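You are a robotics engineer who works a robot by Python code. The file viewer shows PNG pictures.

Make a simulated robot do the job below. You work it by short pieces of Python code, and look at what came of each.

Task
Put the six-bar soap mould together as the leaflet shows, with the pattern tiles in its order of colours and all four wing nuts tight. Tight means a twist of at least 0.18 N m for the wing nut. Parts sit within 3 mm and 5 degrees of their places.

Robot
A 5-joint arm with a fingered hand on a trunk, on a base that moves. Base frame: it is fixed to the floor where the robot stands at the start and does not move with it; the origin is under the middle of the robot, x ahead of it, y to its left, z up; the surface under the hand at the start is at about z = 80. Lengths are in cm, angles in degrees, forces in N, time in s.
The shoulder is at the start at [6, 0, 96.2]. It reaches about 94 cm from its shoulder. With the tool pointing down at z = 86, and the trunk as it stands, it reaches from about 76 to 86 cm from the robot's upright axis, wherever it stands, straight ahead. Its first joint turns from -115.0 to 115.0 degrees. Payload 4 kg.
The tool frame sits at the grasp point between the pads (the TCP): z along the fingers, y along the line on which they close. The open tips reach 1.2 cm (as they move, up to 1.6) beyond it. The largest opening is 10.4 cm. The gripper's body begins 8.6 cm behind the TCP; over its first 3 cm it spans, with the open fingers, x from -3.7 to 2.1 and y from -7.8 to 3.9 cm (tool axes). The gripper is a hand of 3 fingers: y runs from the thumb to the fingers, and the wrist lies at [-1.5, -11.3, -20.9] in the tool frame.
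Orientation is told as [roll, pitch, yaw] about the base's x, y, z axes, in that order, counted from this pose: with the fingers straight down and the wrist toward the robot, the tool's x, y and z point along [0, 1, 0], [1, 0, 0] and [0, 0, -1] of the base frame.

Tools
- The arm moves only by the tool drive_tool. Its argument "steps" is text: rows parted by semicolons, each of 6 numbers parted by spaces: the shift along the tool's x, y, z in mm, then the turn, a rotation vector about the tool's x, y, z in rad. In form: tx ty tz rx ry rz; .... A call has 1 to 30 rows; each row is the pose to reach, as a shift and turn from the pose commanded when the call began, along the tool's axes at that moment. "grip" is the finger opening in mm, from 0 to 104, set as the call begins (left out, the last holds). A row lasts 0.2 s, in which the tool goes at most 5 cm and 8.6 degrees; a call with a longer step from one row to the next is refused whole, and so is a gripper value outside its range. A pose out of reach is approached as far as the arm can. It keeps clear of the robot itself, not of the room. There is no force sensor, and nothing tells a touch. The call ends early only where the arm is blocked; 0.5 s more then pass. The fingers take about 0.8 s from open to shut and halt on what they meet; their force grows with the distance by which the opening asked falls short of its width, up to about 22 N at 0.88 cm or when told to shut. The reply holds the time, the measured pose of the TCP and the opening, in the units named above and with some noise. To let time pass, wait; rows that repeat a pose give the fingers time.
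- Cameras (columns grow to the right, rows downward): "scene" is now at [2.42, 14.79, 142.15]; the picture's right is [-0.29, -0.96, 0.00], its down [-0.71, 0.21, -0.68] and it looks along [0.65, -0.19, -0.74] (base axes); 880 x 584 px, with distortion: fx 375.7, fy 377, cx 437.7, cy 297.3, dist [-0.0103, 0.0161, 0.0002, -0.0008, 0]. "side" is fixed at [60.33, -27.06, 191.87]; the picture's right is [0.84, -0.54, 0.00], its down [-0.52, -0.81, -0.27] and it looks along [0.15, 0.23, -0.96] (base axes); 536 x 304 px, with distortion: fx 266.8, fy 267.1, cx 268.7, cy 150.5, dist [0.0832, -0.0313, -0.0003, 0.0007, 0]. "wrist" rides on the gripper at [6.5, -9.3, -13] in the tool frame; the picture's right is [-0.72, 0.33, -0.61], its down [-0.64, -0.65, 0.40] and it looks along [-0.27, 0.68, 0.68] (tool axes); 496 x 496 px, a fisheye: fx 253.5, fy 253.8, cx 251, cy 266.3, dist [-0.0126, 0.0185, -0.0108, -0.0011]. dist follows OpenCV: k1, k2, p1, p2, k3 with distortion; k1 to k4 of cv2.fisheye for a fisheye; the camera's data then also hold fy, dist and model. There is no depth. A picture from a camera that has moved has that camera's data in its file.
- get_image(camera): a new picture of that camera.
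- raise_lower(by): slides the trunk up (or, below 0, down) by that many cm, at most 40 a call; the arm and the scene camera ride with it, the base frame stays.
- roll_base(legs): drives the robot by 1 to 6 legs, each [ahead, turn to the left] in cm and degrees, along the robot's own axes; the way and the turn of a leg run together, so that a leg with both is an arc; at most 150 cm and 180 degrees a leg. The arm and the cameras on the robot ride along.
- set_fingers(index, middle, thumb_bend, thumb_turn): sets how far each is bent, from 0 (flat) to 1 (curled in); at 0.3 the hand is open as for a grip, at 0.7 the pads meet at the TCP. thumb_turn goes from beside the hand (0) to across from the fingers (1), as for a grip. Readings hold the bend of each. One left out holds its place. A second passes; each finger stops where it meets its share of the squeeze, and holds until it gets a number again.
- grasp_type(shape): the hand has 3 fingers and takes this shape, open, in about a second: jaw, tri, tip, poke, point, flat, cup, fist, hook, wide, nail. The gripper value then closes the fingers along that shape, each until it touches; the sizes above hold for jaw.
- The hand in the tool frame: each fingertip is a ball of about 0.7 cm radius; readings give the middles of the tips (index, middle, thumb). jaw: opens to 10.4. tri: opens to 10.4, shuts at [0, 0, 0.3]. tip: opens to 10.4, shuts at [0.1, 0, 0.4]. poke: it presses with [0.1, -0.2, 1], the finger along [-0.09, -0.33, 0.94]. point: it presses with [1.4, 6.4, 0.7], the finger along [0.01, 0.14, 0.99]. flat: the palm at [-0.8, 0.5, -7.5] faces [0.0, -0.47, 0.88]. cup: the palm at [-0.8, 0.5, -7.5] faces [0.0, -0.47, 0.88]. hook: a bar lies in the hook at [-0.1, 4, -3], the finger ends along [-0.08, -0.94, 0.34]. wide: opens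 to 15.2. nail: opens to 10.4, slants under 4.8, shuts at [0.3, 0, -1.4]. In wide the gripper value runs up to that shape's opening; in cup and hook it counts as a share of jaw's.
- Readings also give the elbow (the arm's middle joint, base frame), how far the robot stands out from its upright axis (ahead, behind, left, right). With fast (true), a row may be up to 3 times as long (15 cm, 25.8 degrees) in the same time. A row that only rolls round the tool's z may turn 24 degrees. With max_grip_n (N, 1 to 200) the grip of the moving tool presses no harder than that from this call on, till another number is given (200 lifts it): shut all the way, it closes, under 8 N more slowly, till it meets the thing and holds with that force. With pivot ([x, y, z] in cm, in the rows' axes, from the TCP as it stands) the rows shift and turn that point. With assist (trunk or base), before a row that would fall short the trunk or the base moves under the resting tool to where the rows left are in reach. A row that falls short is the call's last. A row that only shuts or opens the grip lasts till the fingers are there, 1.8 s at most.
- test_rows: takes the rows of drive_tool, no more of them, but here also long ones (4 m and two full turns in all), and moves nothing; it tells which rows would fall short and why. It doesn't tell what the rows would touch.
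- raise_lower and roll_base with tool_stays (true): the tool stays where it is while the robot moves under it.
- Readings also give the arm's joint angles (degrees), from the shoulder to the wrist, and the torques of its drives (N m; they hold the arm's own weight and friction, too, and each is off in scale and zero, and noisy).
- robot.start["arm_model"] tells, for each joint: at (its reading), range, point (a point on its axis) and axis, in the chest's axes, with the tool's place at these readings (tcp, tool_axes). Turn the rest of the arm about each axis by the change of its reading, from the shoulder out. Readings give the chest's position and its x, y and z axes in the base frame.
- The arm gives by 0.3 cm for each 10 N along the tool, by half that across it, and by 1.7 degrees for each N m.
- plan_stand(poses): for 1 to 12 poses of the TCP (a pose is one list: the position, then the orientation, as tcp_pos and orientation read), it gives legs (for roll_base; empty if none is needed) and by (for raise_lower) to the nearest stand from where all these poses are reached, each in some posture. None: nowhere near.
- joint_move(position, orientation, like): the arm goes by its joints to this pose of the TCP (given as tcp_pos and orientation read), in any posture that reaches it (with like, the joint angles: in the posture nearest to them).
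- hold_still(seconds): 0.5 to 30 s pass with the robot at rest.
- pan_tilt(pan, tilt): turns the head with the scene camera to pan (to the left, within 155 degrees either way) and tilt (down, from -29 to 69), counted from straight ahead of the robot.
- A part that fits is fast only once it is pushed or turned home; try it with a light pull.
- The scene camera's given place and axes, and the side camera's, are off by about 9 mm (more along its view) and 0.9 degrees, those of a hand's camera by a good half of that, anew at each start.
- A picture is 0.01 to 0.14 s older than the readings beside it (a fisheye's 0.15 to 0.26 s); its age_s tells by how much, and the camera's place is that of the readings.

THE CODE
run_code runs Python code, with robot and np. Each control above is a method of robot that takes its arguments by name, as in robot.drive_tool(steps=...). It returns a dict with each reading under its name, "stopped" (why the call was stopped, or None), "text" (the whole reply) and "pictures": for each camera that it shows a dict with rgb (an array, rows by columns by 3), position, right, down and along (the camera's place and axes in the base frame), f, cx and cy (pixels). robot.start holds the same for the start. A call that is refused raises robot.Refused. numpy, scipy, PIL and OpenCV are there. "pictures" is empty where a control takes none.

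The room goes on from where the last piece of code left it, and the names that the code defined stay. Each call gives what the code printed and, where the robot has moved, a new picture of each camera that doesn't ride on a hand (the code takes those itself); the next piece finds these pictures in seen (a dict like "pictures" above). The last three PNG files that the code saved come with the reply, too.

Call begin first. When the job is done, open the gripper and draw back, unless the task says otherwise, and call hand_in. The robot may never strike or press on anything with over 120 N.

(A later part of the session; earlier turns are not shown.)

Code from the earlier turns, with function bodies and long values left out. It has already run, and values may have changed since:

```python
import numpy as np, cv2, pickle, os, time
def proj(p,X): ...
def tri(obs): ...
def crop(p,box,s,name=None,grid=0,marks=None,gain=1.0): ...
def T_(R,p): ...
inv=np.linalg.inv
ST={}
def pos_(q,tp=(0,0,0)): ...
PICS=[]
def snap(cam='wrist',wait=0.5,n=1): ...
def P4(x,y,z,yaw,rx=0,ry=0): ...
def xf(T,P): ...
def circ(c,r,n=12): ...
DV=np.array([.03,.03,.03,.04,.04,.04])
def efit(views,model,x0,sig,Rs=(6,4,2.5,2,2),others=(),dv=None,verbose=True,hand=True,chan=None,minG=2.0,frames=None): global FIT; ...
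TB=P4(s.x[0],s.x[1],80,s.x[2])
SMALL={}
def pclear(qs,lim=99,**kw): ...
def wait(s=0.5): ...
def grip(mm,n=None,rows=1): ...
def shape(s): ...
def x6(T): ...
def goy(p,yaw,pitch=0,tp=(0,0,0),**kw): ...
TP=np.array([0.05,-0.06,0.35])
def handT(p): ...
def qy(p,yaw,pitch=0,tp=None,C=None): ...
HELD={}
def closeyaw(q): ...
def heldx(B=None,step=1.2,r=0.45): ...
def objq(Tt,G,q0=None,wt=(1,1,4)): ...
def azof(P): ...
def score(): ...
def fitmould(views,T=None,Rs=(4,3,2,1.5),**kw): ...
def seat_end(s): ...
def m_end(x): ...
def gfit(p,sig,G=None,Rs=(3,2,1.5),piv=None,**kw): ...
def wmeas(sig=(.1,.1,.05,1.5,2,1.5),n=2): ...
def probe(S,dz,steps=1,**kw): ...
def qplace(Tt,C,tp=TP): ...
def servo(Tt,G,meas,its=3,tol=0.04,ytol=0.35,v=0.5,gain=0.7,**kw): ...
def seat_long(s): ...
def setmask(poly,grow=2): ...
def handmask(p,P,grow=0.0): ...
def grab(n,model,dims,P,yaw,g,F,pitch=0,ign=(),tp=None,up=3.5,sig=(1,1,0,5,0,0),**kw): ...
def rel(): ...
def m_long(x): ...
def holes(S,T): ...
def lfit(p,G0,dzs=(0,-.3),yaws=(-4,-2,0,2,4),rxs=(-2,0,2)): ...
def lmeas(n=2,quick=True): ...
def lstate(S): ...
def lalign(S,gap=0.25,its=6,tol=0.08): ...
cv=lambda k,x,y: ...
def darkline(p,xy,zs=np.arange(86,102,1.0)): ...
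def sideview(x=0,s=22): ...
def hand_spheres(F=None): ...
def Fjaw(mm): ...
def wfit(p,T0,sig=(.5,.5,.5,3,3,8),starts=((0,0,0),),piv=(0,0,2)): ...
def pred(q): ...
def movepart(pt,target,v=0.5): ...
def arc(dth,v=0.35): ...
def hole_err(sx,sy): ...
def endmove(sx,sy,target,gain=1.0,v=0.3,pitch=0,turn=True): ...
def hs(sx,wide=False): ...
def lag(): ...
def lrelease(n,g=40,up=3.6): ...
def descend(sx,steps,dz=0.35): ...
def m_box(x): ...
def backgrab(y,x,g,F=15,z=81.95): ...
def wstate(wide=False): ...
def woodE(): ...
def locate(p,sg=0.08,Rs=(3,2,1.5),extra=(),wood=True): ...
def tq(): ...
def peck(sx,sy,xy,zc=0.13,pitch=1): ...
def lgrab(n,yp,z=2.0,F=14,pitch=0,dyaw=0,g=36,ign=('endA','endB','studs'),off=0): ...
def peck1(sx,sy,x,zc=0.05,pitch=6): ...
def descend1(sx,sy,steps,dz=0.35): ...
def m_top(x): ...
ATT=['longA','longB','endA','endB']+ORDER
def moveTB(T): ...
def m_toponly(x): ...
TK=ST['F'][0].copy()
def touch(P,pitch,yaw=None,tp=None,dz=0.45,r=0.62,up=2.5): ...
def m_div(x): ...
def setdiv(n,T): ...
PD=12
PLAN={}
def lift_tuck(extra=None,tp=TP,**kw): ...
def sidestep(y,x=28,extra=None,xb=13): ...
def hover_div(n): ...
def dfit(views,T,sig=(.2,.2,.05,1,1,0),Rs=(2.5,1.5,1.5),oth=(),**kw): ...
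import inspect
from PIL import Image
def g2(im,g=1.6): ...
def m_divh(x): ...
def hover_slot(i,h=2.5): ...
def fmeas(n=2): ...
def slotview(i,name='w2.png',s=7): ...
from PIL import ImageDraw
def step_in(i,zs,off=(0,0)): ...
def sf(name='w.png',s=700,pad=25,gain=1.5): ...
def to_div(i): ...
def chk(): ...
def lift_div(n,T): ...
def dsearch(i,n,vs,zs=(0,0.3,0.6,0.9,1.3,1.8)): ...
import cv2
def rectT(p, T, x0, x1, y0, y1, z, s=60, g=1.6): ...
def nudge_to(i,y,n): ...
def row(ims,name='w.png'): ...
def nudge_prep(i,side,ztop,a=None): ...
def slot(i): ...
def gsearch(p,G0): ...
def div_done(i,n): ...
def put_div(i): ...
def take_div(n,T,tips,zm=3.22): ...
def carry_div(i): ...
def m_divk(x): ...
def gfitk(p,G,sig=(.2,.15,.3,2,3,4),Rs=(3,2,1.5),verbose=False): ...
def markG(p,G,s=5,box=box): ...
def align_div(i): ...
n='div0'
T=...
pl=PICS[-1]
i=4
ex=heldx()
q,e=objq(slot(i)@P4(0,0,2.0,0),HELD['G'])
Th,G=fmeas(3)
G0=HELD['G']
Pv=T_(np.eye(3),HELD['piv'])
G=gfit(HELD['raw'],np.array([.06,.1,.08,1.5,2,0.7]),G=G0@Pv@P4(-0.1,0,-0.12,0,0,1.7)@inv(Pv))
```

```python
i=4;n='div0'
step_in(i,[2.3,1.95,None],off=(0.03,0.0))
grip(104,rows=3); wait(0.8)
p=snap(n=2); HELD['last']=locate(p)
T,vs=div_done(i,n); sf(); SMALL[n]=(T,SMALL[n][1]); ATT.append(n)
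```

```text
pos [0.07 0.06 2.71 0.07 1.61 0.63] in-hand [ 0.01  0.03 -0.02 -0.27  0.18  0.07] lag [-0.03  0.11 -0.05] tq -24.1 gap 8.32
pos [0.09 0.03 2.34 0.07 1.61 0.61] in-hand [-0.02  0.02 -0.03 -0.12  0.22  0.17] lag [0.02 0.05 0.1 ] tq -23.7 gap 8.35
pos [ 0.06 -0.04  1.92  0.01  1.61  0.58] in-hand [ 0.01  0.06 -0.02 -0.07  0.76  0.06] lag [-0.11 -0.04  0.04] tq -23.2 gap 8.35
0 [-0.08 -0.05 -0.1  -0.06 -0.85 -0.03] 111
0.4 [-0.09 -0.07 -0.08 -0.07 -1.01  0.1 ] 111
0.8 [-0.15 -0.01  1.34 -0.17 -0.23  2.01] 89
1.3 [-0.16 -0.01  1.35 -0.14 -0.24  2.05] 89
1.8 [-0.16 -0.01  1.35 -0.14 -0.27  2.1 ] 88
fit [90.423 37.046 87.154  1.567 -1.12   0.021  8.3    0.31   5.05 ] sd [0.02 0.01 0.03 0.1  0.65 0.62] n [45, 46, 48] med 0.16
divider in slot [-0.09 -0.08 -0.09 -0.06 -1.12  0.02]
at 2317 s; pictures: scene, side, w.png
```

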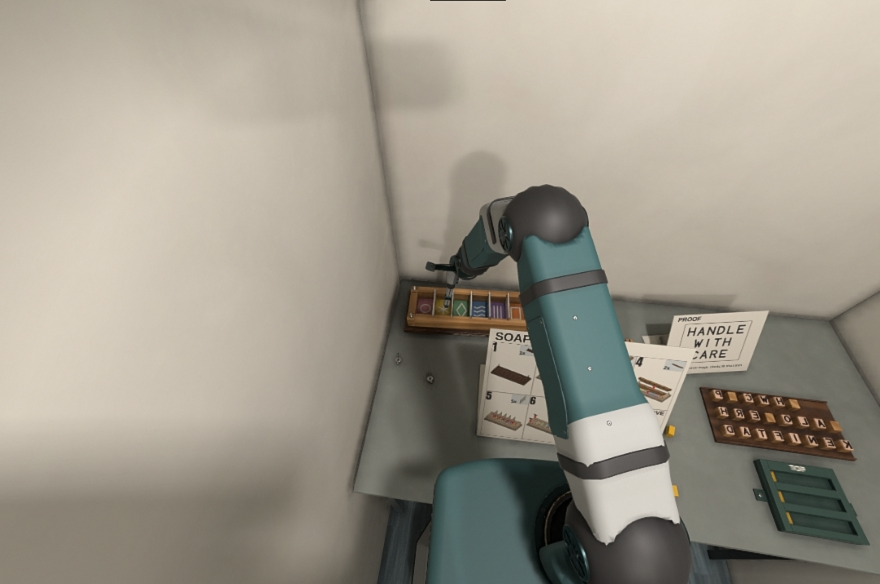

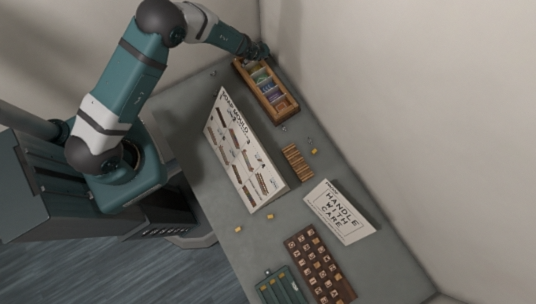

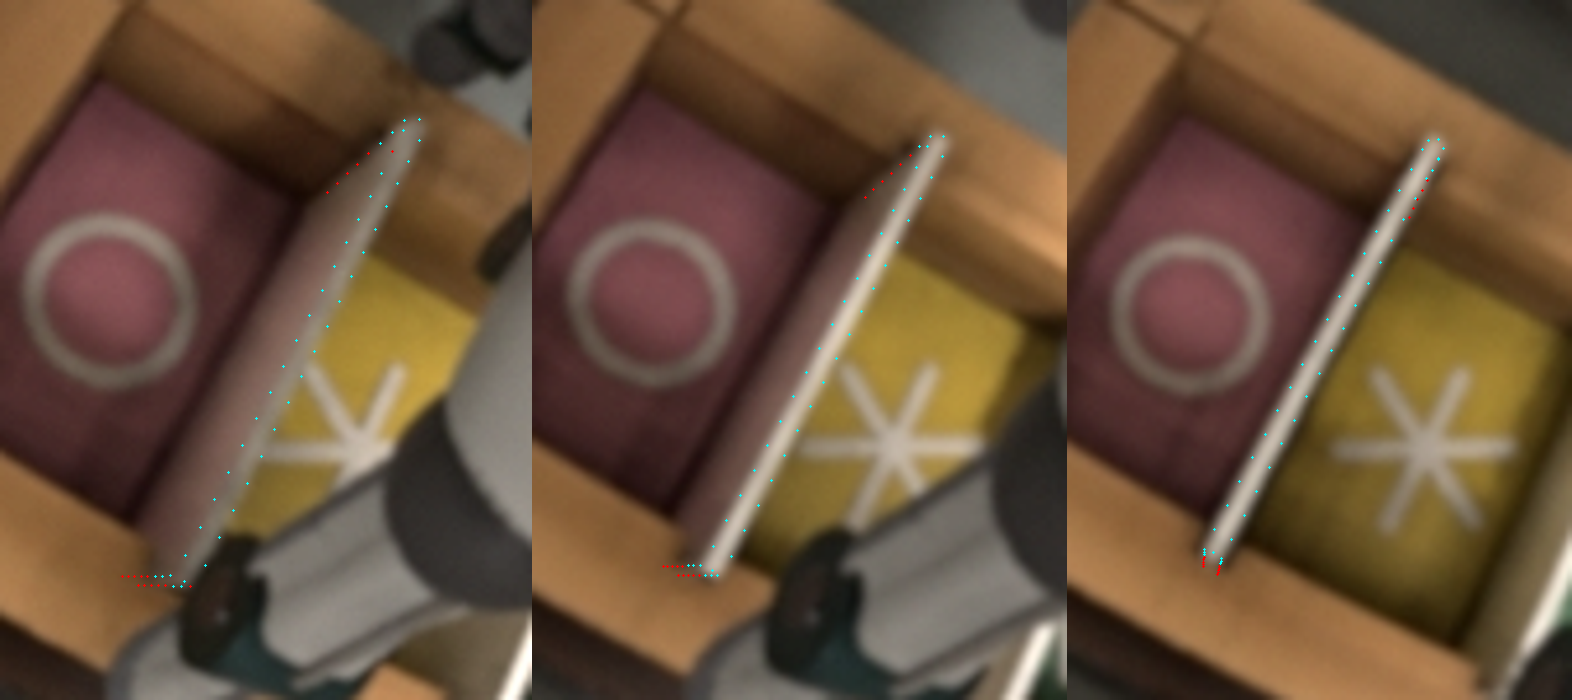

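```python
SMALL['div0']=(slot(4),SMALL['div0'][1])
shape('poke')
for i in (4,3,2):
    P=xf(slot(i),[0,0,5.05])[0]; print(i,touch(P,PD,yaw=azof(P)-6,dz=0.3))
P=xf(TB,[-1,-3,16])[0]; goy(P,azof(P),PD,TK,v=2); pA=snap(n=3)
P=xf(TB,[-1,-17,16])[0]; goy(P,azof(P),PD,TK,v=2); pB=snap(n=3)
Tm=fitmould([pA,pB]); print(x6(Tm),x6(TB))
row([g2(crop(p,np.array([20,20,420,470]),2),1.3) for p in (pA,pB)])
```

```text
4 [[87.42, 87.38, -0.14], [87.3, 87.17, 0.49], [87.26, 86.95, 3.14]]
3 [[87.45, 87.38, -0.14], [87.28, 87.17, 1.11], [87.22, 86.95, 3.76]]
2 [[87.51, 87.38, -0.93], [87.19, 87.17, 1.01], [87.21, 86.95, 4.22]]
fit [90.763 26.429 80.     1.655  0.     0.   ] sd [0.03 0.03 0.04] n [372, 311] med 0.15
[90.763 26.429 80.     1.655  0.     0.   ] [90.807 26.452 80.     1.627  0.     0.   ]
at 2353 s; pictures: scene, side, w.png
```

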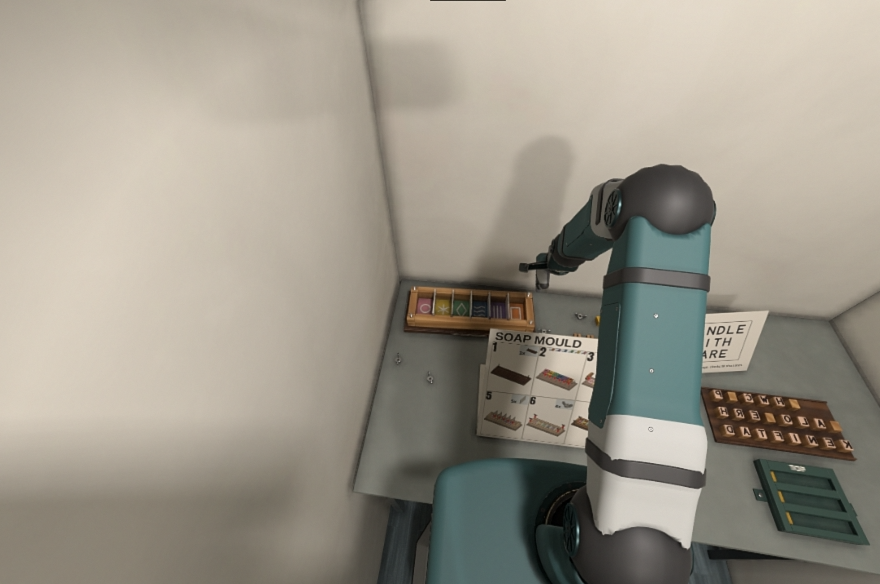

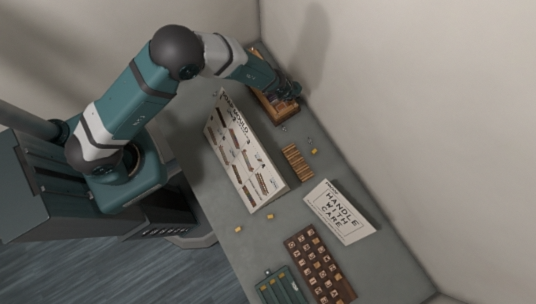

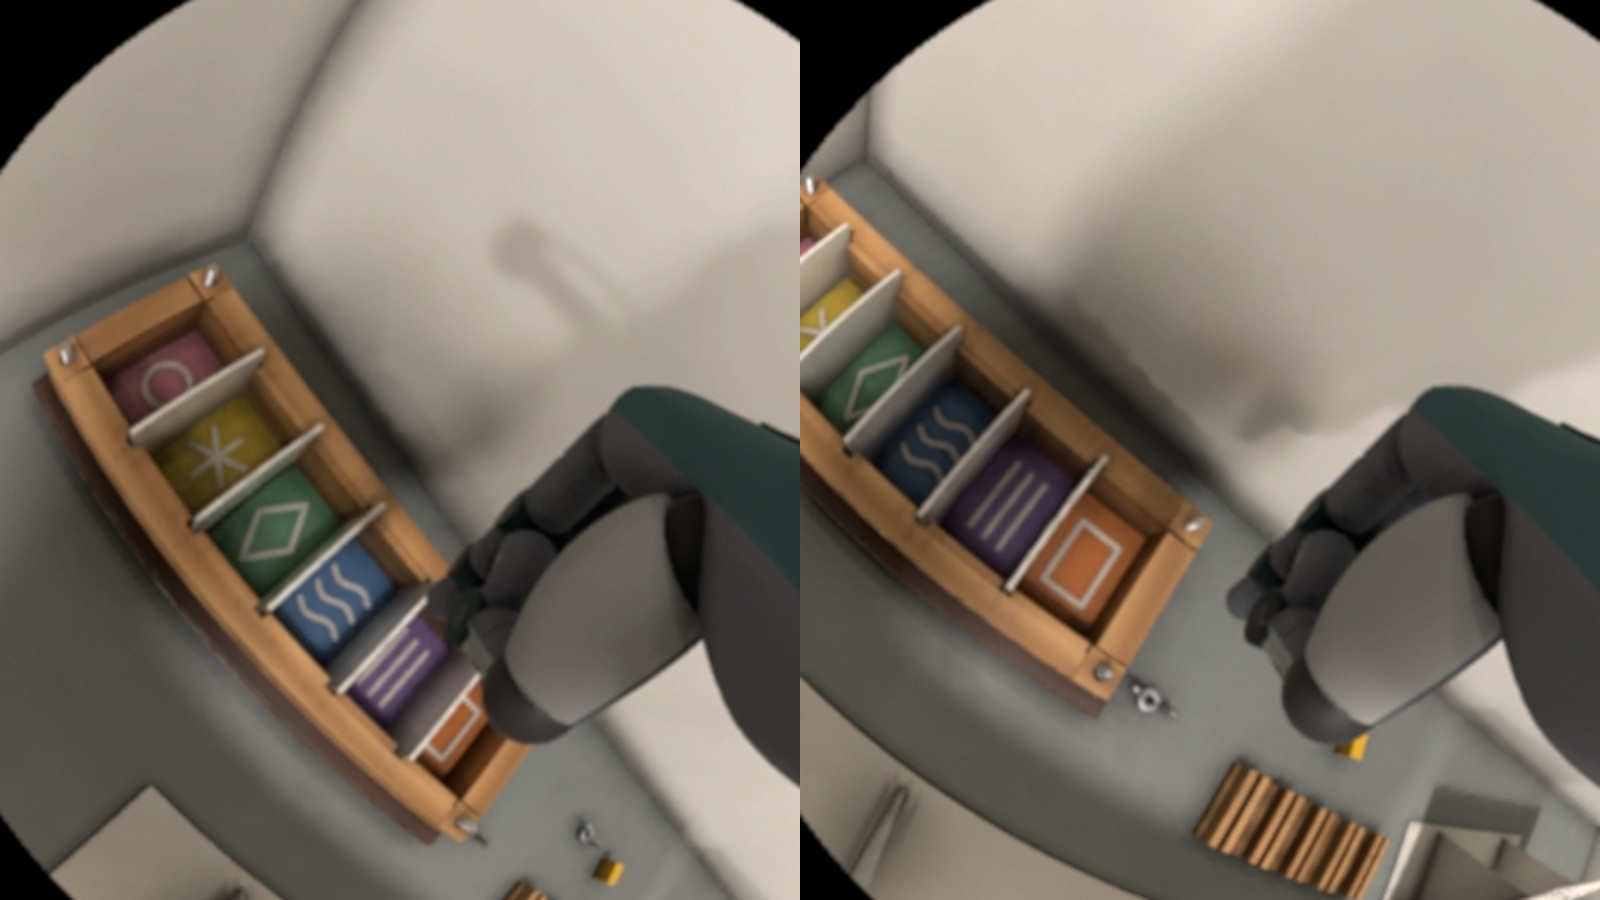

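```python
moveTB(Tm)
# leaflet panel 6: find the closest wrist views
Lp=np.array([61.0,8.5,88.5]); cand=[]
for p in PICS:
    if p['cam']!='wrist': continue
    d=Lp-p['position']; D=np.linalg.norm(d)
    if d@p['along']/D>0.6 and p['position'][0]<62 and d@np.array([0.87,0,-0.49])>0.5*D: cand.append((D,p['id']))
print(sorted(cand)[:6])
def near(P,k=4,tmin=0,cs=0.7):
    c=[]
    for p in PICS:
        if p['cam']!='wrist' or p['t']<tmin: continue
        d=np.array(P)-p['position']; D=np.linalg.norm(d)
        if d@p['along']/D>cs and not handmask(p,np.array([P],float),0.8)[0]: c.append((round(D,1),p['id'],round(np.degrees(np.arccos(-d[2]/D)))))
    return sorted(c)[:k]
for k in ('nut1','nut2','nut3','nut4'): print(k,x6(SMALL[k][0]).round(2),near(SMALL[k][0][:3,3]+[0,0,.8],8))
k=sorted(cand)[0][1]; Image.fromarray(PICS[k]['rgb']).resize((1240,1240),Image.LANCZOS).save('w.png')
```

```text
[(np.float64(23.218196642552826), 6), (np.float64(24.55404052688363), 5), (np.float64(25.0811585077298), 238), (np.float64(25.421824833179876), 237), (np.float64(26.067095808277454), 239), (np.float64(26.128992924621382), 4)]
nut1 [74.1 45.2 80.   8.   0.   0. ] [(np.float64(14.0), 49, 20), (np.float64(14.1), 52, 21), (np.float64(14.1), 53, 22), (np.float64(14.2), 51, 20), (np.float64(16.0), 42, 28), (np.float64(16.5), 43, 31), (np.float64(16.6), 41, 31), (np.float64(24.1), 38, 28)]
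nut2 [69.5 35.9 80.  23.   0.   0. ] [(np.float64(14.6), 43, 14), (np.float64(14.7), 41, 13), (np.float64(21.7), 38, 10), (np.float64(22.3), 82, 48), (np.float64(22.3), 83, 48), (np.float64(23.4), 44, 8), (np.float64(25.0), 36, 14), (np.float64(25.5), 35, 18)]
nut3 [87.2  4.6 80.  88.   0.   0. ] [(np.float64(13.0), 125, 27), (np.float64(14.5), 360, 16), (np.float64(14.6), 127, 23), (np.float64(17.2), 126, 26), (np.float64(19.2), 128, 17), (np.float64(20.8), 76, 32), (np.float64(21.8), 513, 29), (np.float64(21.8), 514, 29)]
nut4 [93.5 -6.3 80.  80.   0.   0. ] [(np.float64(14.3), 358, 31), (np.float64(14.5), 357, 31), (np.float64(16.5), 356, 27), (np.float64(17.1), 359, 38), (np.float64(17.1), 365, 28), (np.float64(19.9), 366, 24), (np.float64(20.4), 364, 23), (np.float64(20.6), 363, 24)]
at 2353 s; pictures: w.png
```

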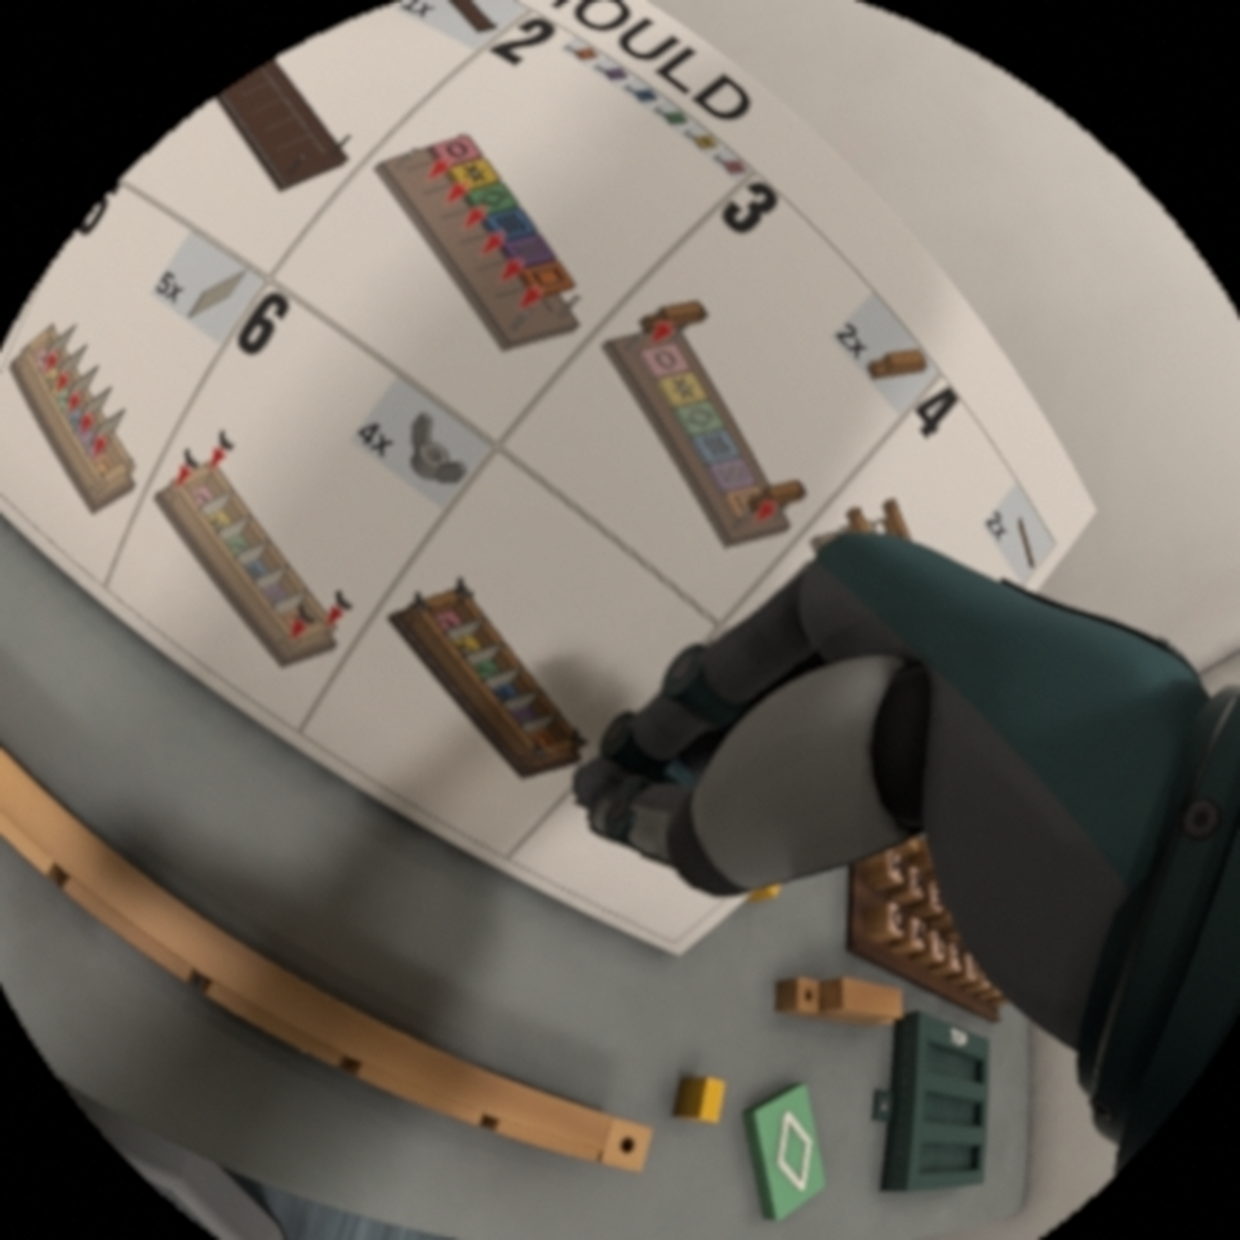

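```python
def zc(p,P,h=30,s=7,g=1.4):
    c=proj(p,np.array([P],float))[0]; box=np.r_[c-h,c+h].round().astype(int); return g2(crop(p,box,s),g)
A=[zc(PICS[k],SMALL[nm][0][:3,3]+[0,0,.8],32,6) for nm,k in (('nut1',49),('nut1',43),('nut2',43),('nut2',82))]
B=[zc(PICS[k],SMALL[nm][0][:3,3]+[0,0,.8],32,6) for nm,k in (('nut3',125),('nut3',360),('nut4',358),('nut4',359))]
STUD={'NR':(-4.75,-16.75),'FR':(4.75,-16.75),'NL':(-4.75,16.75),'FL':(4.75,16.75)}
C_=[]
for s_,(x,y) in STUD.items():
    P=xf(TB,[x,y,6.4])[0]; c=near(P,50,tmin=1500,cs=0.6); c=sorted(c,key=lambda t:t[0]/np.sin(np.radians(max(t[2],3))))[0]; print(s_,P.round(2),c); C_.append(zc(PICS[c[1]],P,16,12))
W=Image.new('RGB',(1540,1160))
for j,R_ in enumerate((A,B,C_)):
    for i,im in enumerate(R_): W.paste(im,(385*i,385*j))
W.save('w.png')
```

```text
NR [86.5   9.55 86.4 ] (np.float64(18.8), 513, 44)
FR [95.99  9.82 86.4 ] (np.float64(24.7), 513, 57)
NL [85.53 43.03 86.4 ] (np.float64(17.3), 393, 36)
FL [95.03 43.31 86.4 ] (np.float64(23.4), 393, 53)
at 2353 s; pictures: w.png
```

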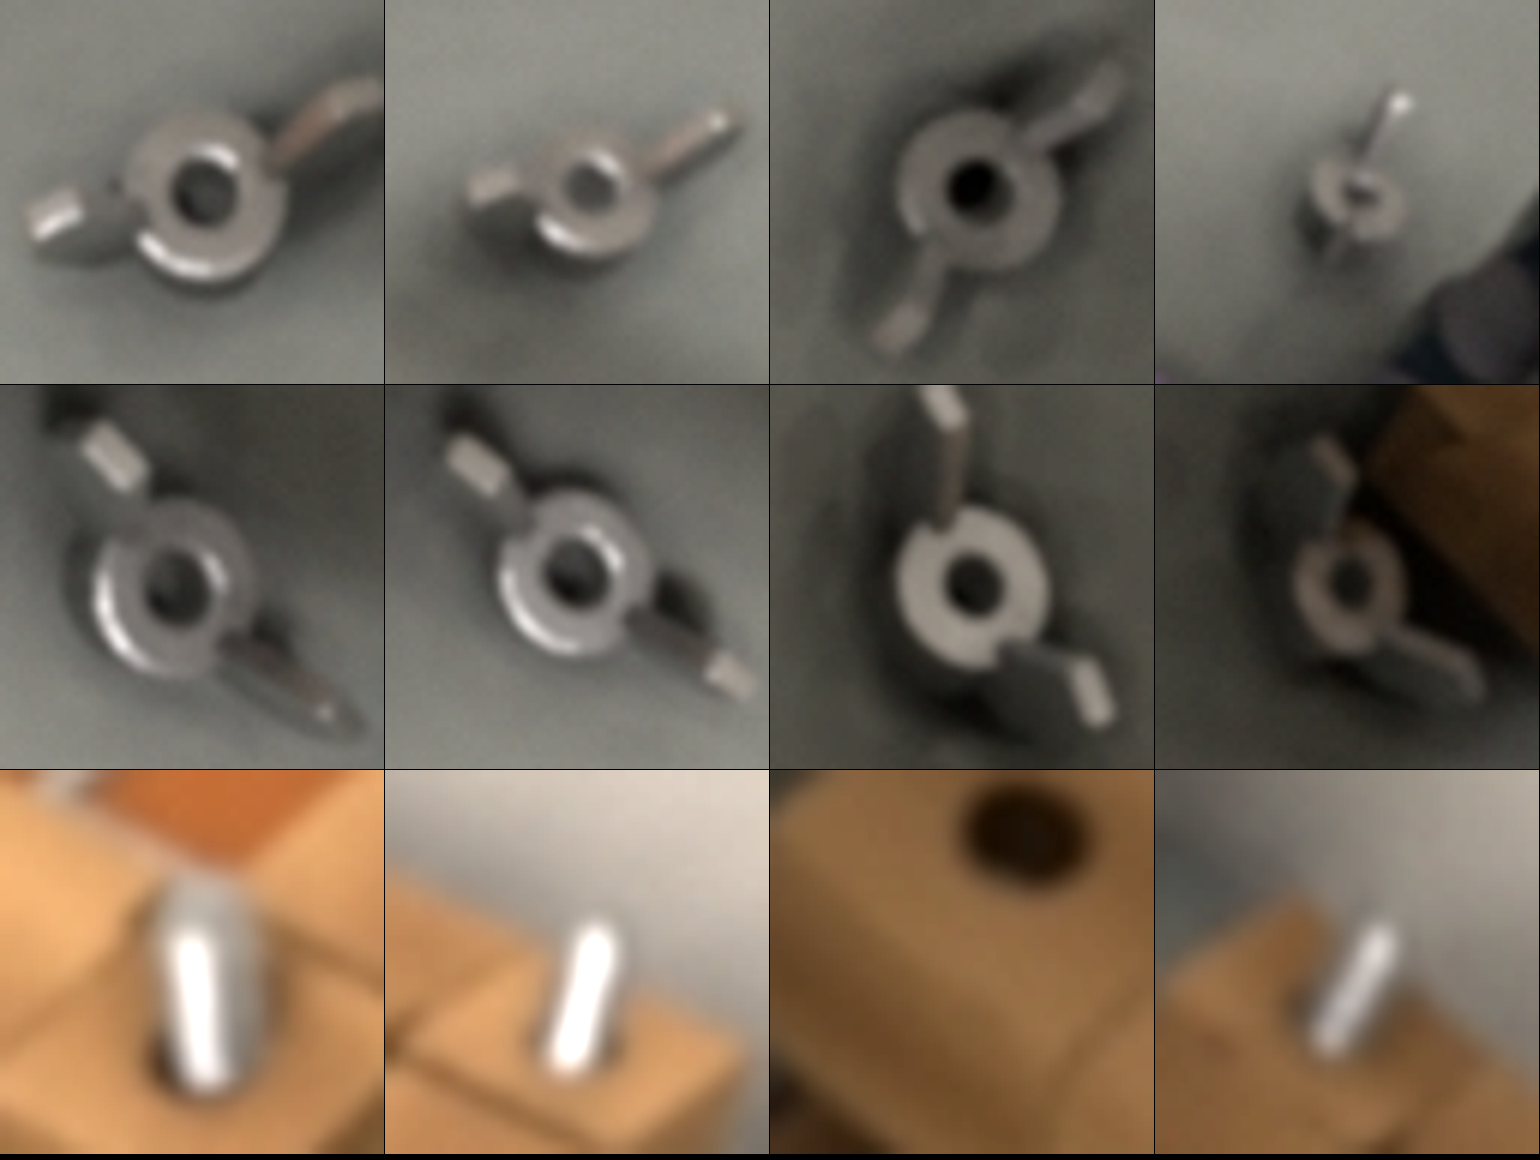

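```python
P=np.array([92,-3,92.]); goy(P,azof(P),4,TP,v=2.5)
grip(104,rows=2); shape('nail'); ims=[]
for g in (48,36,26,15,0):
    grip(g,200,rows=3); p=snap(); print(g,ST['F'].ravel(),ST['r']['finger_gap'],ST['r']['bend'])
    im=g2(crop(p,np.array([190,240,330,380]),3),1.7); d=ImageDraw.Draw(im)
    for u,v in (proj(p,xf(handT(p),ST['F']))-[190,240]+.5)*3: d.ellipse([u-2,v-2,u+2,v+2],fill=(255,0,0))
    ims.append(im)
grip(104,rows=2); shape('tip'); ims2=[]
for g in (48,36,26,15,0):
    grip(g,200,rows=3); p=snap(); print(g,ST['F'].ravel(),ST['r']['finger_gap'],ST['r']['bend'])
    im=g2(crop(p,np.array([190,240,330,380]),3),1.7); d=ImageDraw.Draw(im)
    for u,v in (proj(p,xf(handT(p),ST['F']))-[190,240]+.5)*3: d.ellipse([u-2,v-2,u+2,v+2],fill=(255,0,0))
    ims2.append(im)
def grid(R,name='w.png'):
    W=Image.new('RGB',(max(sum(i.width for i in r) for r in R),sum(max(i.height for i in r) for r in R))); y=0
    for r in R:
        x=0
        for i in r: W.paste(i,(x,y)); x+=i.width
        y+=max(i.height for i in r)
    W.save(name)
grid([ims,ims2])
```

```text
48 [ 0.04  3.12 -1.35 -0.94 -0.46 -4.71  0.09 -3.12 -1.43] 4.87 [0.6, 0.93, 0.39, 1.0]
36 [ 0.25  2.56 -1.39 -0.94 -0.46 -4.71  0.07 -2.62 -1.51] 3.65 [0.67, 0.93, 0.46, 1.0]
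26 [ 0.19  1.93 -1.37 -0.94 -0.46 -4.71  0.17 -2.07 -1.47] 2.65 [0.71, 0.93, 0.5, 1.0]
15 [ 0.29  1.51 -1.27 -0.94 -0.46 -4.71  0.35 -1.64 -1.49] 1.53 [0.73, 0.93, 0.5, 1.0]
0 [ 0.39  0.17 -1.43 -0.88 -0.31 -5.86  0.25 -0.71 -1.41] 0.01 [0.77, 1.0, 0.5, 1.0]
48 [ 0.03  3.16  0.45 -0.97 -0.34 -4.7   0.   -3.24  0.32] 4.77 [0.51, 0.93, 0.52, 1.0]
36 [-0.02  2.52  0.39 -0.97 -0.34 -4.7  -0.01 -2.51  0.31] 3.81 [0.56, 0.93, 0.56, 1.0]
26 [ 0.06  1.97  0.39 -0.97 -0.34 -4.7   0.03 -2.11  0.38] 2.79 [0.59, 0.93, 0.59, 1.0]
15 [ 0.1   1.43  0.39 -0.97 -0.34 -4.7   0.02 -1.53  0.29] 1.35 [0.63, 0.93, 0.65, 1.0]
0 [ 0.13  0.2   0.44 -0.92 -0.28 -5.81 -0.16 -0.66  0.17] 0.0 [0.71, 1.0, 0.7, 1.0]
at 2380 s; pictures: scene, side
```

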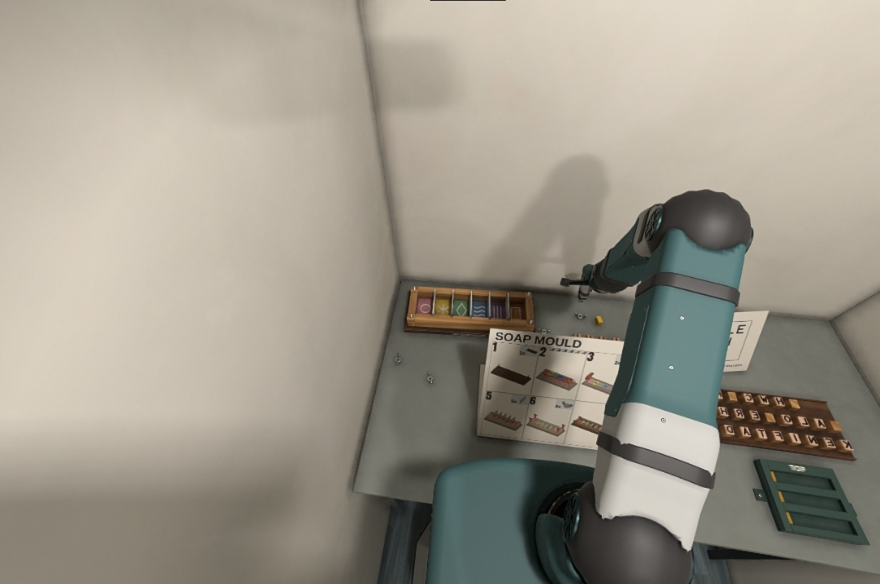

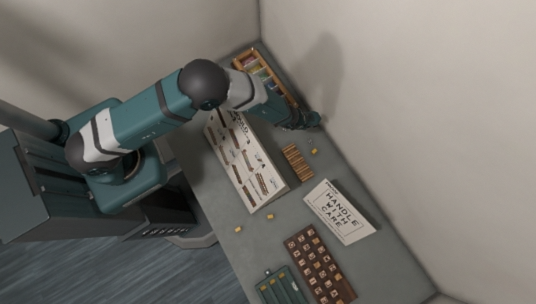

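```python
grid([ims[1:],ims2[1:]],'w2.png')
```

```text
at 2380 s; pictures: w2.png
```

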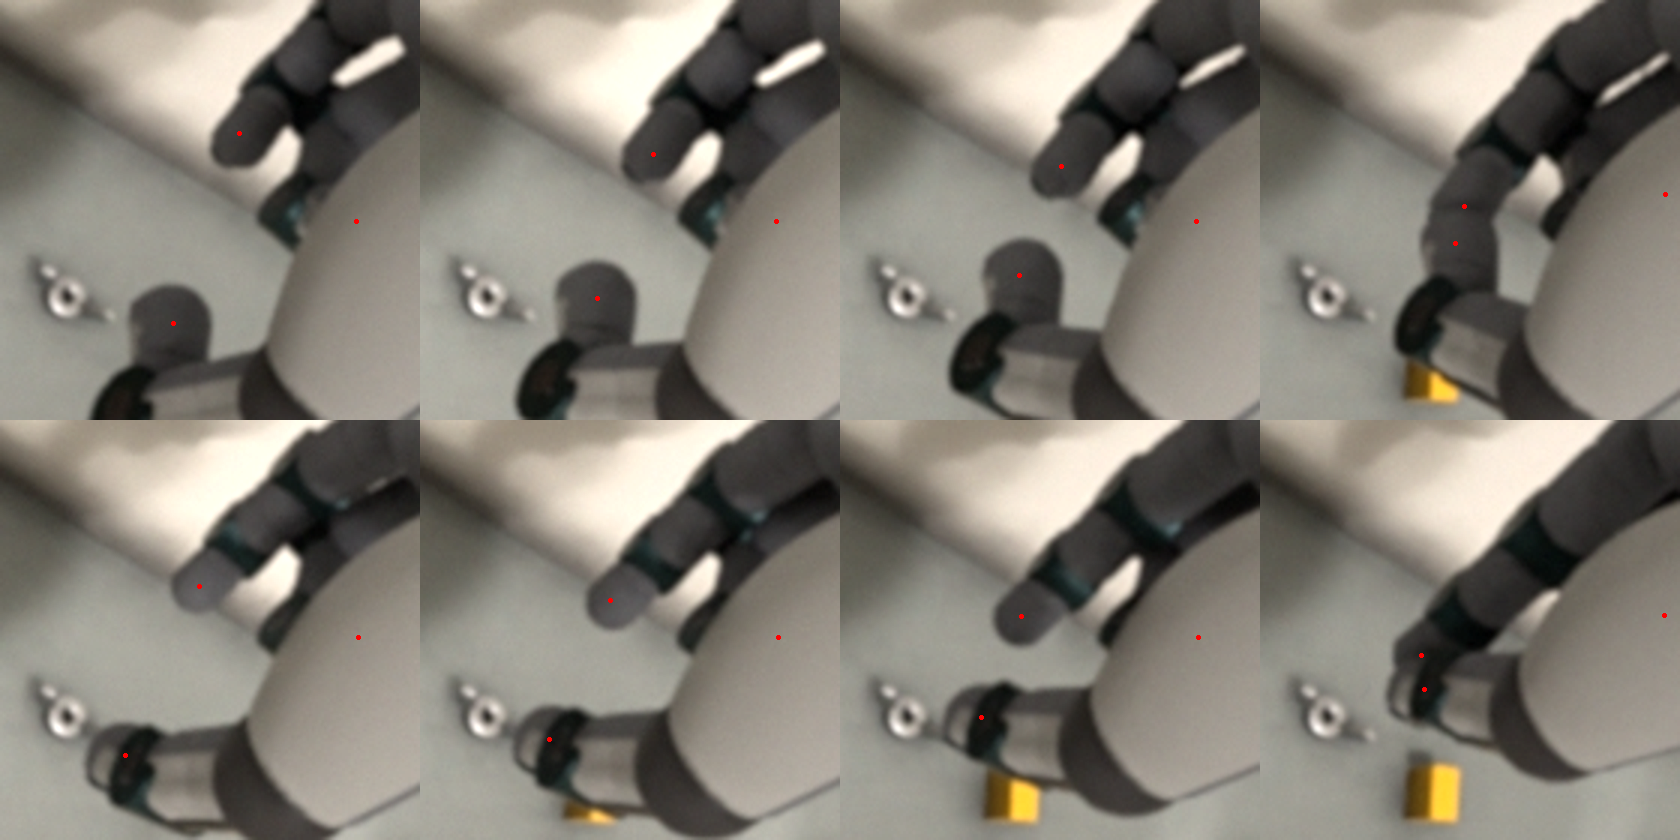

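```python
grip(36,200,rows=2)
N4=SMALL['nut4'][0][:3,3]; V4=[]
for d,dy_,pt in (((0,-1,4.5),0,2),((5,-8.5,4.0),0,2),((-4,-9,4.5),0,4),((3,4,3.5),0,0),((-3,2,4),0,4),((2,-14,4.5),0,4)):
    P=N4+d; a=azof(P)+dy_
    q=qy(P,a,pt,TP); c=pclear([q],1.0); print(d,c)
    if c: continue
    goy(np.r_[pos_(ST['qc'],TP)[:2],max(85,pos_(ST['qc'],TP)[2])],closeyaw(ST['qc']) if False else azof(pos_(ST['qc'],TP)),4,TP,v=2); goy(P+[0,0,1],a,pt,TP,v=2); goy(P,a,pt,TP,v=1); V4.append(snap(n=6))
    v=N4+[0,0,.8]-V4[-1]['position']; print(v.round(1),np.linalg.norm(v).round(1))
goy(N4+[0,-3,7],azof(N4),4,TP,v=2)
A=[zc(p,N4+[0,0,.8],38,7,1.5) for p in V4]; grid([A[:3],A[3:]])
```

```text
(0, -1, 4.5) {}
[  6.3  -8.  -17.4] 20.1
(5, -8.5, 4.0) {'back': -1.42}
(-4, -9, 4.5) {}
[  8.6  -0.6 -17.6] 19.6
(3, 4, 3.5) {'back': 0.74}
(-3, 2, 4) {}
[  9.2 -10.7 -17.2] 22.3
(2, -14, 4.5) {}
[  2.3   4.4 -17.6] 18.3
at 2399 s; pictures: scene, side, w.png
```

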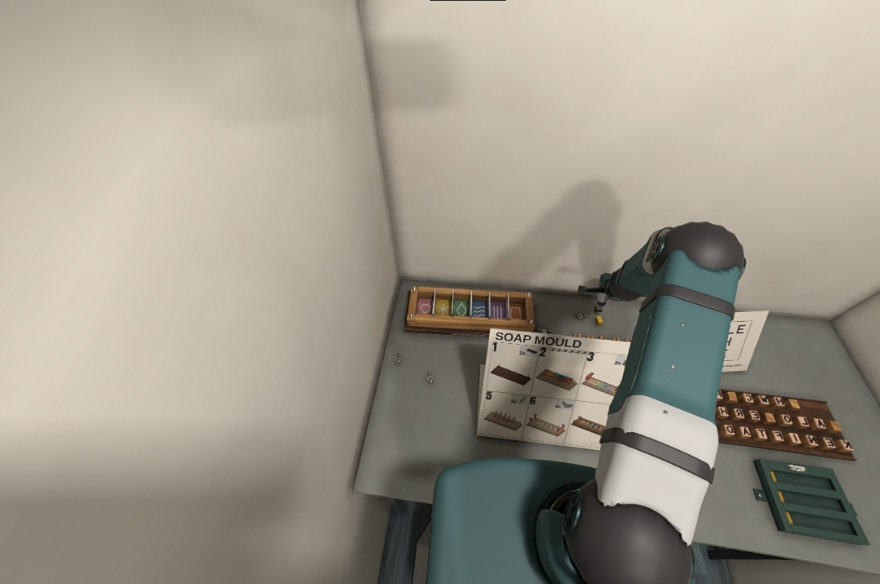

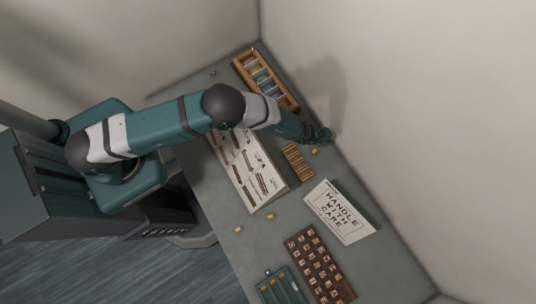

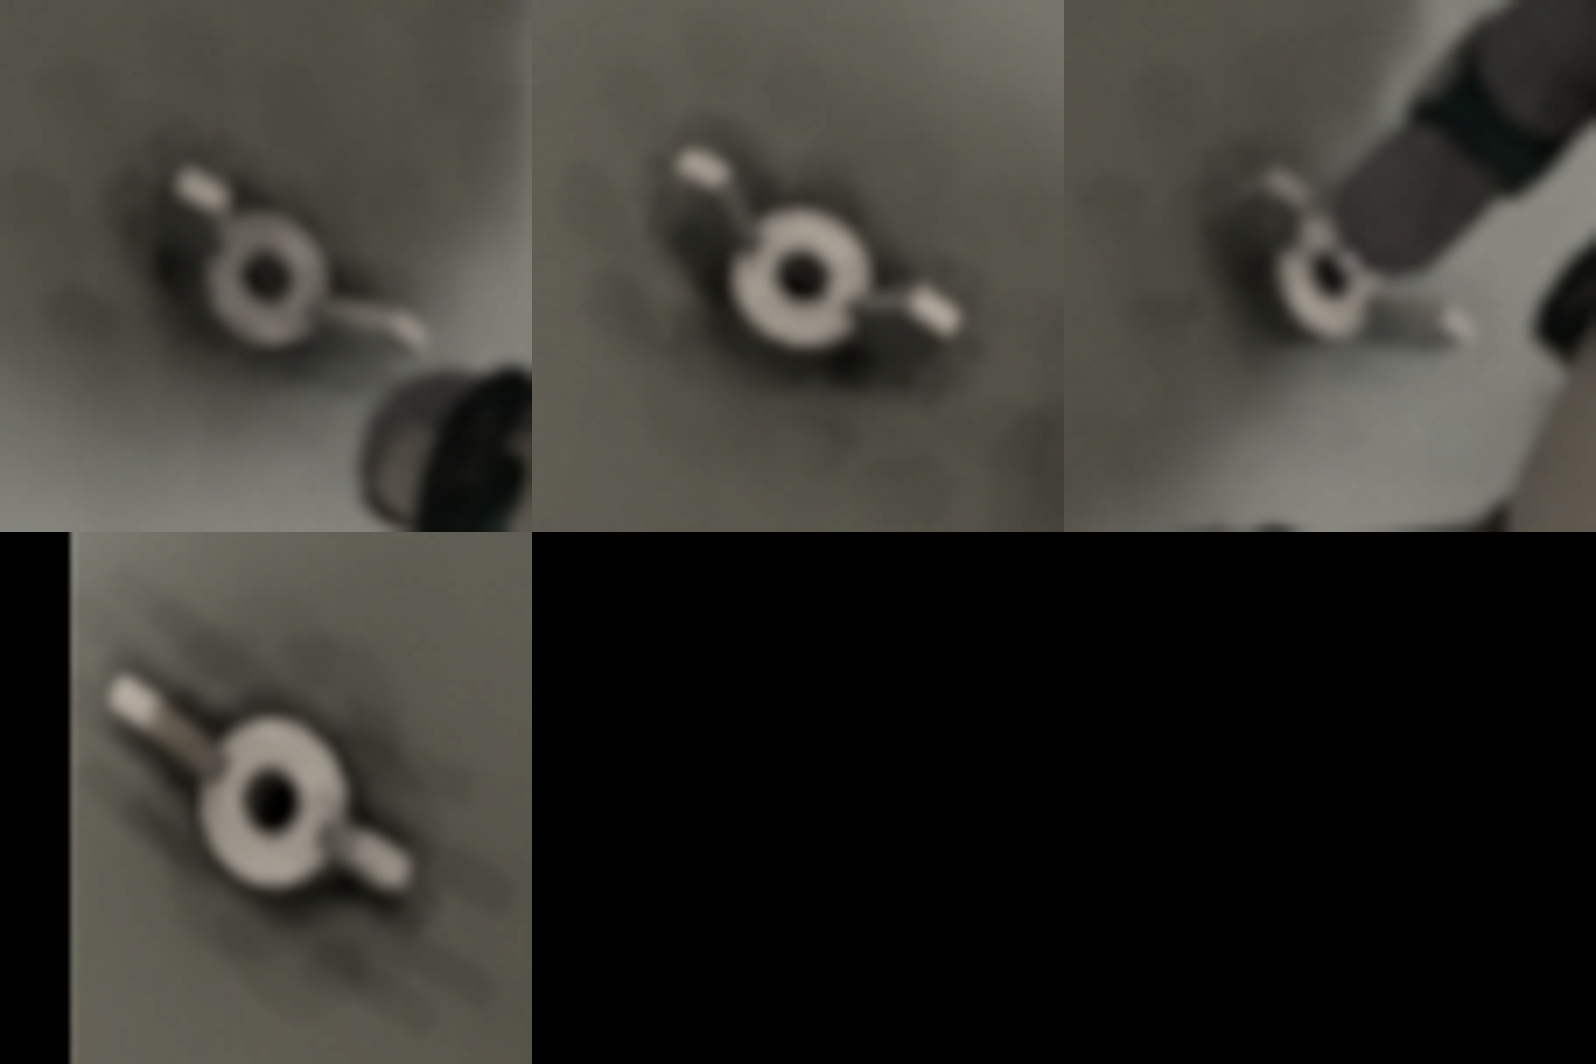

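```python
pts={'hole':[(267,277),(270,277),(265,273),(270,269)],'L':[(202,190),(170,168),(221,186),(133,166)],'R':[(408,330),(403,311),(394,324),(385,335)]}
def uvof(p,P,xy,h=38,s=7):
    c=proj(p,np.array([P],float))[0]; box=np.r_[c-h,c+h].round().astype(int); return box[:2]+np.array(xy)/s-0.5
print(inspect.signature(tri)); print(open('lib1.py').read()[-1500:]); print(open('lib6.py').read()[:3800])
```

```text
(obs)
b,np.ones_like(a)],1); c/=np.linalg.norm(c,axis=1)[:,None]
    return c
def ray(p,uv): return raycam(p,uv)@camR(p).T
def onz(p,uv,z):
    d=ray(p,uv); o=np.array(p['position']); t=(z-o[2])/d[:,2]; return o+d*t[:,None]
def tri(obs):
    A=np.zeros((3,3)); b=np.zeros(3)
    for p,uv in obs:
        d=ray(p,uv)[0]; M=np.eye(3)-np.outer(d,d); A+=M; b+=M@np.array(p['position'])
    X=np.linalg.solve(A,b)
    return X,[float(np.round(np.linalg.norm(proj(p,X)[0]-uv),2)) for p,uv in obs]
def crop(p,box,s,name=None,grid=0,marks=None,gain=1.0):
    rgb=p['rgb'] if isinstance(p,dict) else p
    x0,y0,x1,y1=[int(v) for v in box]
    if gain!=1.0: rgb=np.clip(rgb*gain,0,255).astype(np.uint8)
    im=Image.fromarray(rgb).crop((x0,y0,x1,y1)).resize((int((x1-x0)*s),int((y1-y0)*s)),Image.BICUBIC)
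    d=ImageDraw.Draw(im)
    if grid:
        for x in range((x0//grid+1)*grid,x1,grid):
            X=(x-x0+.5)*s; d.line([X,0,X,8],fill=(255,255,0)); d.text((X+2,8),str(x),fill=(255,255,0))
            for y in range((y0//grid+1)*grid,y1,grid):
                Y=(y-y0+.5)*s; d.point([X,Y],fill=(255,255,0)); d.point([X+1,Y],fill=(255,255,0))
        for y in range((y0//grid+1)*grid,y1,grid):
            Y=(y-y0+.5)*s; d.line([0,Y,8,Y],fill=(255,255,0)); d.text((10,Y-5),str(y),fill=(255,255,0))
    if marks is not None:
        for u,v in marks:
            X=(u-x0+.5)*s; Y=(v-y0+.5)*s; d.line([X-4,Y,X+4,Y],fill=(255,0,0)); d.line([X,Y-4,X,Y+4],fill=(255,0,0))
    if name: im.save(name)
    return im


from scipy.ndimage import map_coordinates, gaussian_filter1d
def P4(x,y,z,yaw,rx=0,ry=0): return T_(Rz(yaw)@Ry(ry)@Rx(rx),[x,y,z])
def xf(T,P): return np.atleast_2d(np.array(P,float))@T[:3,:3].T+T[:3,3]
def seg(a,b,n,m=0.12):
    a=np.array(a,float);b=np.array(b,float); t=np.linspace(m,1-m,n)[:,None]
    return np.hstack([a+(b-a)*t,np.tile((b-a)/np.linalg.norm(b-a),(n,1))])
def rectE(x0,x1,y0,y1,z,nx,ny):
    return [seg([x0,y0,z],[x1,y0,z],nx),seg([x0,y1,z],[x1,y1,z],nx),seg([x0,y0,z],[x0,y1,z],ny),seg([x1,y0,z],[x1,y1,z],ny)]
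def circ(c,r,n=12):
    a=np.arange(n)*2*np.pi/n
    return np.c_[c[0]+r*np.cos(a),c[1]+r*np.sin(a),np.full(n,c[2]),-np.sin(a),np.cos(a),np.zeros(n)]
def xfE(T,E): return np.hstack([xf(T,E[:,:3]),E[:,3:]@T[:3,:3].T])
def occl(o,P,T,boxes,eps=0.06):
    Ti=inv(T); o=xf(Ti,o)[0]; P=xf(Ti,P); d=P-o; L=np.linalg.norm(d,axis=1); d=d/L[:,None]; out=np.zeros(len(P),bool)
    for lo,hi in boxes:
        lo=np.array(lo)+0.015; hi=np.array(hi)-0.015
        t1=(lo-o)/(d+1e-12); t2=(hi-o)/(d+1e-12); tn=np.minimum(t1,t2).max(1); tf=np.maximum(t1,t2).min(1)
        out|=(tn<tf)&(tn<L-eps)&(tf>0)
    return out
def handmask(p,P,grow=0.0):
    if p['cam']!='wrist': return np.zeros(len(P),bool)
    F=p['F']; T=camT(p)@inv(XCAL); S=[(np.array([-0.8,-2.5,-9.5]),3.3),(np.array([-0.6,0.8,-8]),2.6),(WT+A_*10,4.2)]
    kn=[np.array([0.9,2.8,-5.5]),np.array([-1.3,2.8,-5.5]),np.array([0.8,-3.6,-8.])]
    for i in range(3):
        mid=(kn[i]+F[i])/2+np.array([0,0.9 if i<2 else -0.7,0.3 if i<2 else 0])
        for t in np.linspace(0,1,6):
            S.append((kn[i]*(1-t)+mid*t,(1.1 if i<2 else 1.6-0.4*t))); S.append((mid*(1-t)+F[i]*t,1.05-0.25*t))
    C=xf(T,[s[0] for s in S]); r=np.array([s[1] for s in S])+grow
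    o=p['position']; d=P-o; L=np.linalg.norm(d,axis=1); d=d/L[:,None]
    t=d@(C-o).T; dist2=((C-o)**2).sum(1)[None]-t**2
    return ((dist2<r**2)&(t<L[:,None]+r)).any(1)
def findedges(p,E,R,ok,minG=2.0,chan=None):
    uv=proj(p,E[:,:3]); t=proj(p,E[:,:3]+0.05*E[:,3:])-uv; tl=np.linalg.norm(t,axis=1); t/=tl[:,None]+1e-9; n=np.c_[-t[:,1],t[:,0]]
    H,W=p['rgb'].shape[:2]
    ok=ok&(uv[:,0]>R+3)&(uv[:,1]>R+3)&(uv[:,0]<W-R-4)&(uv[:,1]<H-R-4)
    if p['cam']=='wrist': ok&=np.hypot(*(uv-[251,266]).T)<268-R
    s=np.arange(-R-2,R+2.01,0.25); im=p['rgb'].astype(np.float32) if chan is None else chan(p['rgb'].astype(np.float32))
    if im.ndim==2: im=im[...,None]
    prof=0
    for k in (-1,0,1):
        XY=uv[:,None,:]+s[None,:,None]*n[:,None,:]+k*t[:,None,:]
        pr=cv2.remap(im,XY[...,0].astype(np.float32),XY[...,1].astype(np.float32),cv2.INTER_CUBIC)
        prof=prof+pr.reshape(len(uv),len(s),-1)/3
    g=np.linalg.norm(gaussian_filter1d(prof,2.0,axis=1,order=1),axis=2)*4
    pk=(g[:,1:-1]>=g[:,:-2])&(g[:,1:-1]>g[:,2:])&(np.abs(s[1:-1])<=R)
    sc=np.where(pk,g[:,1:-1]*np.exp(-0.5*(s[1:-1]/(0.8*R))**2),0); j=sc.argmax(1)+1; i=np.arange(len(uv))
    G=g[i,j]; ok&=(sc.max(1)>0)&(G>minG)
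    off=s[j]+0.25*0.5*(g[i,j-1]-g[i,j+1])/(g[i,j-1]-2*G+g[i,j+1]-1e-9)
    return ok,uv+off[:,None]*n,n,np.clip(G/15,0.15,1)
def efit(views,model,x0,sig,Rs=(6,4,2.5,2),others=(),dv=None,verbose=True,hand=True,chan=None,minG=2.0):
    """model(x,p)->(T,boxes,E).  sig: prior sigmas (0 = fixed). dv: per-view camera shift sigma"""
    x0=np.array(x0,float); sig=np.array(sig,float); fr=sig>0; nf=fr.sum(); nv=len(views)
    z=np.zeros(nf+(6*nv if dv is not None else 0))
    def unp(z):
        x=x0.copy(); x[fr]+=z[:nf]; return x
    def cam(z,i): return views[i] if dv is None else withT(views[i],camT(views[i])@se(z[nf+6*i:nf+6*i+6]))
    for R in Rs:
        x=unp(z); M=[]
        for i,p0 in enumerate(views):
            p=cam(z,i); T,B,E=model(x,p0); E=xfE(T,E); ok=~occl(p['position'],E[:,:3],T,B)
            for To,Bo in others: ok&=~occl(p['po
at 2399 s; pictures: none, as the robot has not moved
```

```python
X={}
for k,v in pts.items():
    X[k],r=tri([(p,uvof(p,N4+[0,0,.8],xy)) for p,xy in zip(V4,v)]); print(k,X[k].round(2),r)
d=X['L']-X['R']; print('span of facet centres',np.linalg.norm(d),'yaw',np.degrees(np.arctan2(d[1],d[0])),'mid',(X['L']+X['R'])/2-X['hole'])
def m_hub(x):
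    R,r=x[6:8]; return P4(*x[:6]),[],np.vstack([circ([0,0,0],R,28),circ([0,0,0],r,12)])
x=efit(V4,m_hub,np.r_[X['hole'],0,0,0,.75,.31],[.3,.3,.5,0,0,0,.1,.1],Rs=(2,1.5,1.5),dv=DV); sf(s=420,pad=16)
# wing side views: rectify into the wing plane
Tn=P4(x[0],x[1],80,np.degrees(np.arctan2(d[1],d[0])))
def wingview(p,Tn,s=110,off=0.0,g=2.2):
    xs=np.arange(2.4,-2.4,-1/s); zs=np.arange(2.6,-0.5,-1/s); Xg,Z=np.meshgrid(xs,zs)
    side=np.sign(xf(inv(Tn),p['position'])[0][1])
    uv=proj(p,xf(Tn,np.c_[Xg.ravel(),np.full(Xg.size,side*0.16),Z.ravel()])).astype(np.float32).reshape(Xg.shape+(2,))
    im=Image.fromarray(np.clip(cv2.remap(p['rgb'],uv[...,0],uv[...,1],cv2.INTER_CUBIC).astype(float)*g,0,255).astype(np.uint8)); dd=ImageDraw.Draw(im)
    for a in np.arange(-2,2.1,.5):
        for z in np.arange(0,2.1,.5): u=(2.4-a)*s; v=(2.6-z)*s; dd.ellipse([u-1,v-1,u+1,v+1],fill=(255,0,0))
    return im
grid([[wingview(p,Tn) for p in (V4[0],V4[1],V4[2])],[wingview(PICS[k],Tn) for k in (358,357,359)]],'w2.png')
```

```text
hole [93.49 -6.31 80.72] [0.33, 0.22, 0.1, 0.54]
L [93.82 -4.91 81.62] [0.58, 0.23, 0.12, 0.85]
R [93.18 -7.75 81.61] [0.22, 0.28, 0.23, 0.29]
span of facet centres 2.9136684425968844 yaw 77.26164029948076 mid [ 0.003 -0.018  0.899]
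fit [93.49  -6.331 80.713  0.     0.     0.     0.768  0.277] sd [0.02 0.02 0.05 0.   0.01] n [38, 36, 28, 38] med 0.12
at 2399 s; pictures: w.png, w2.png
```

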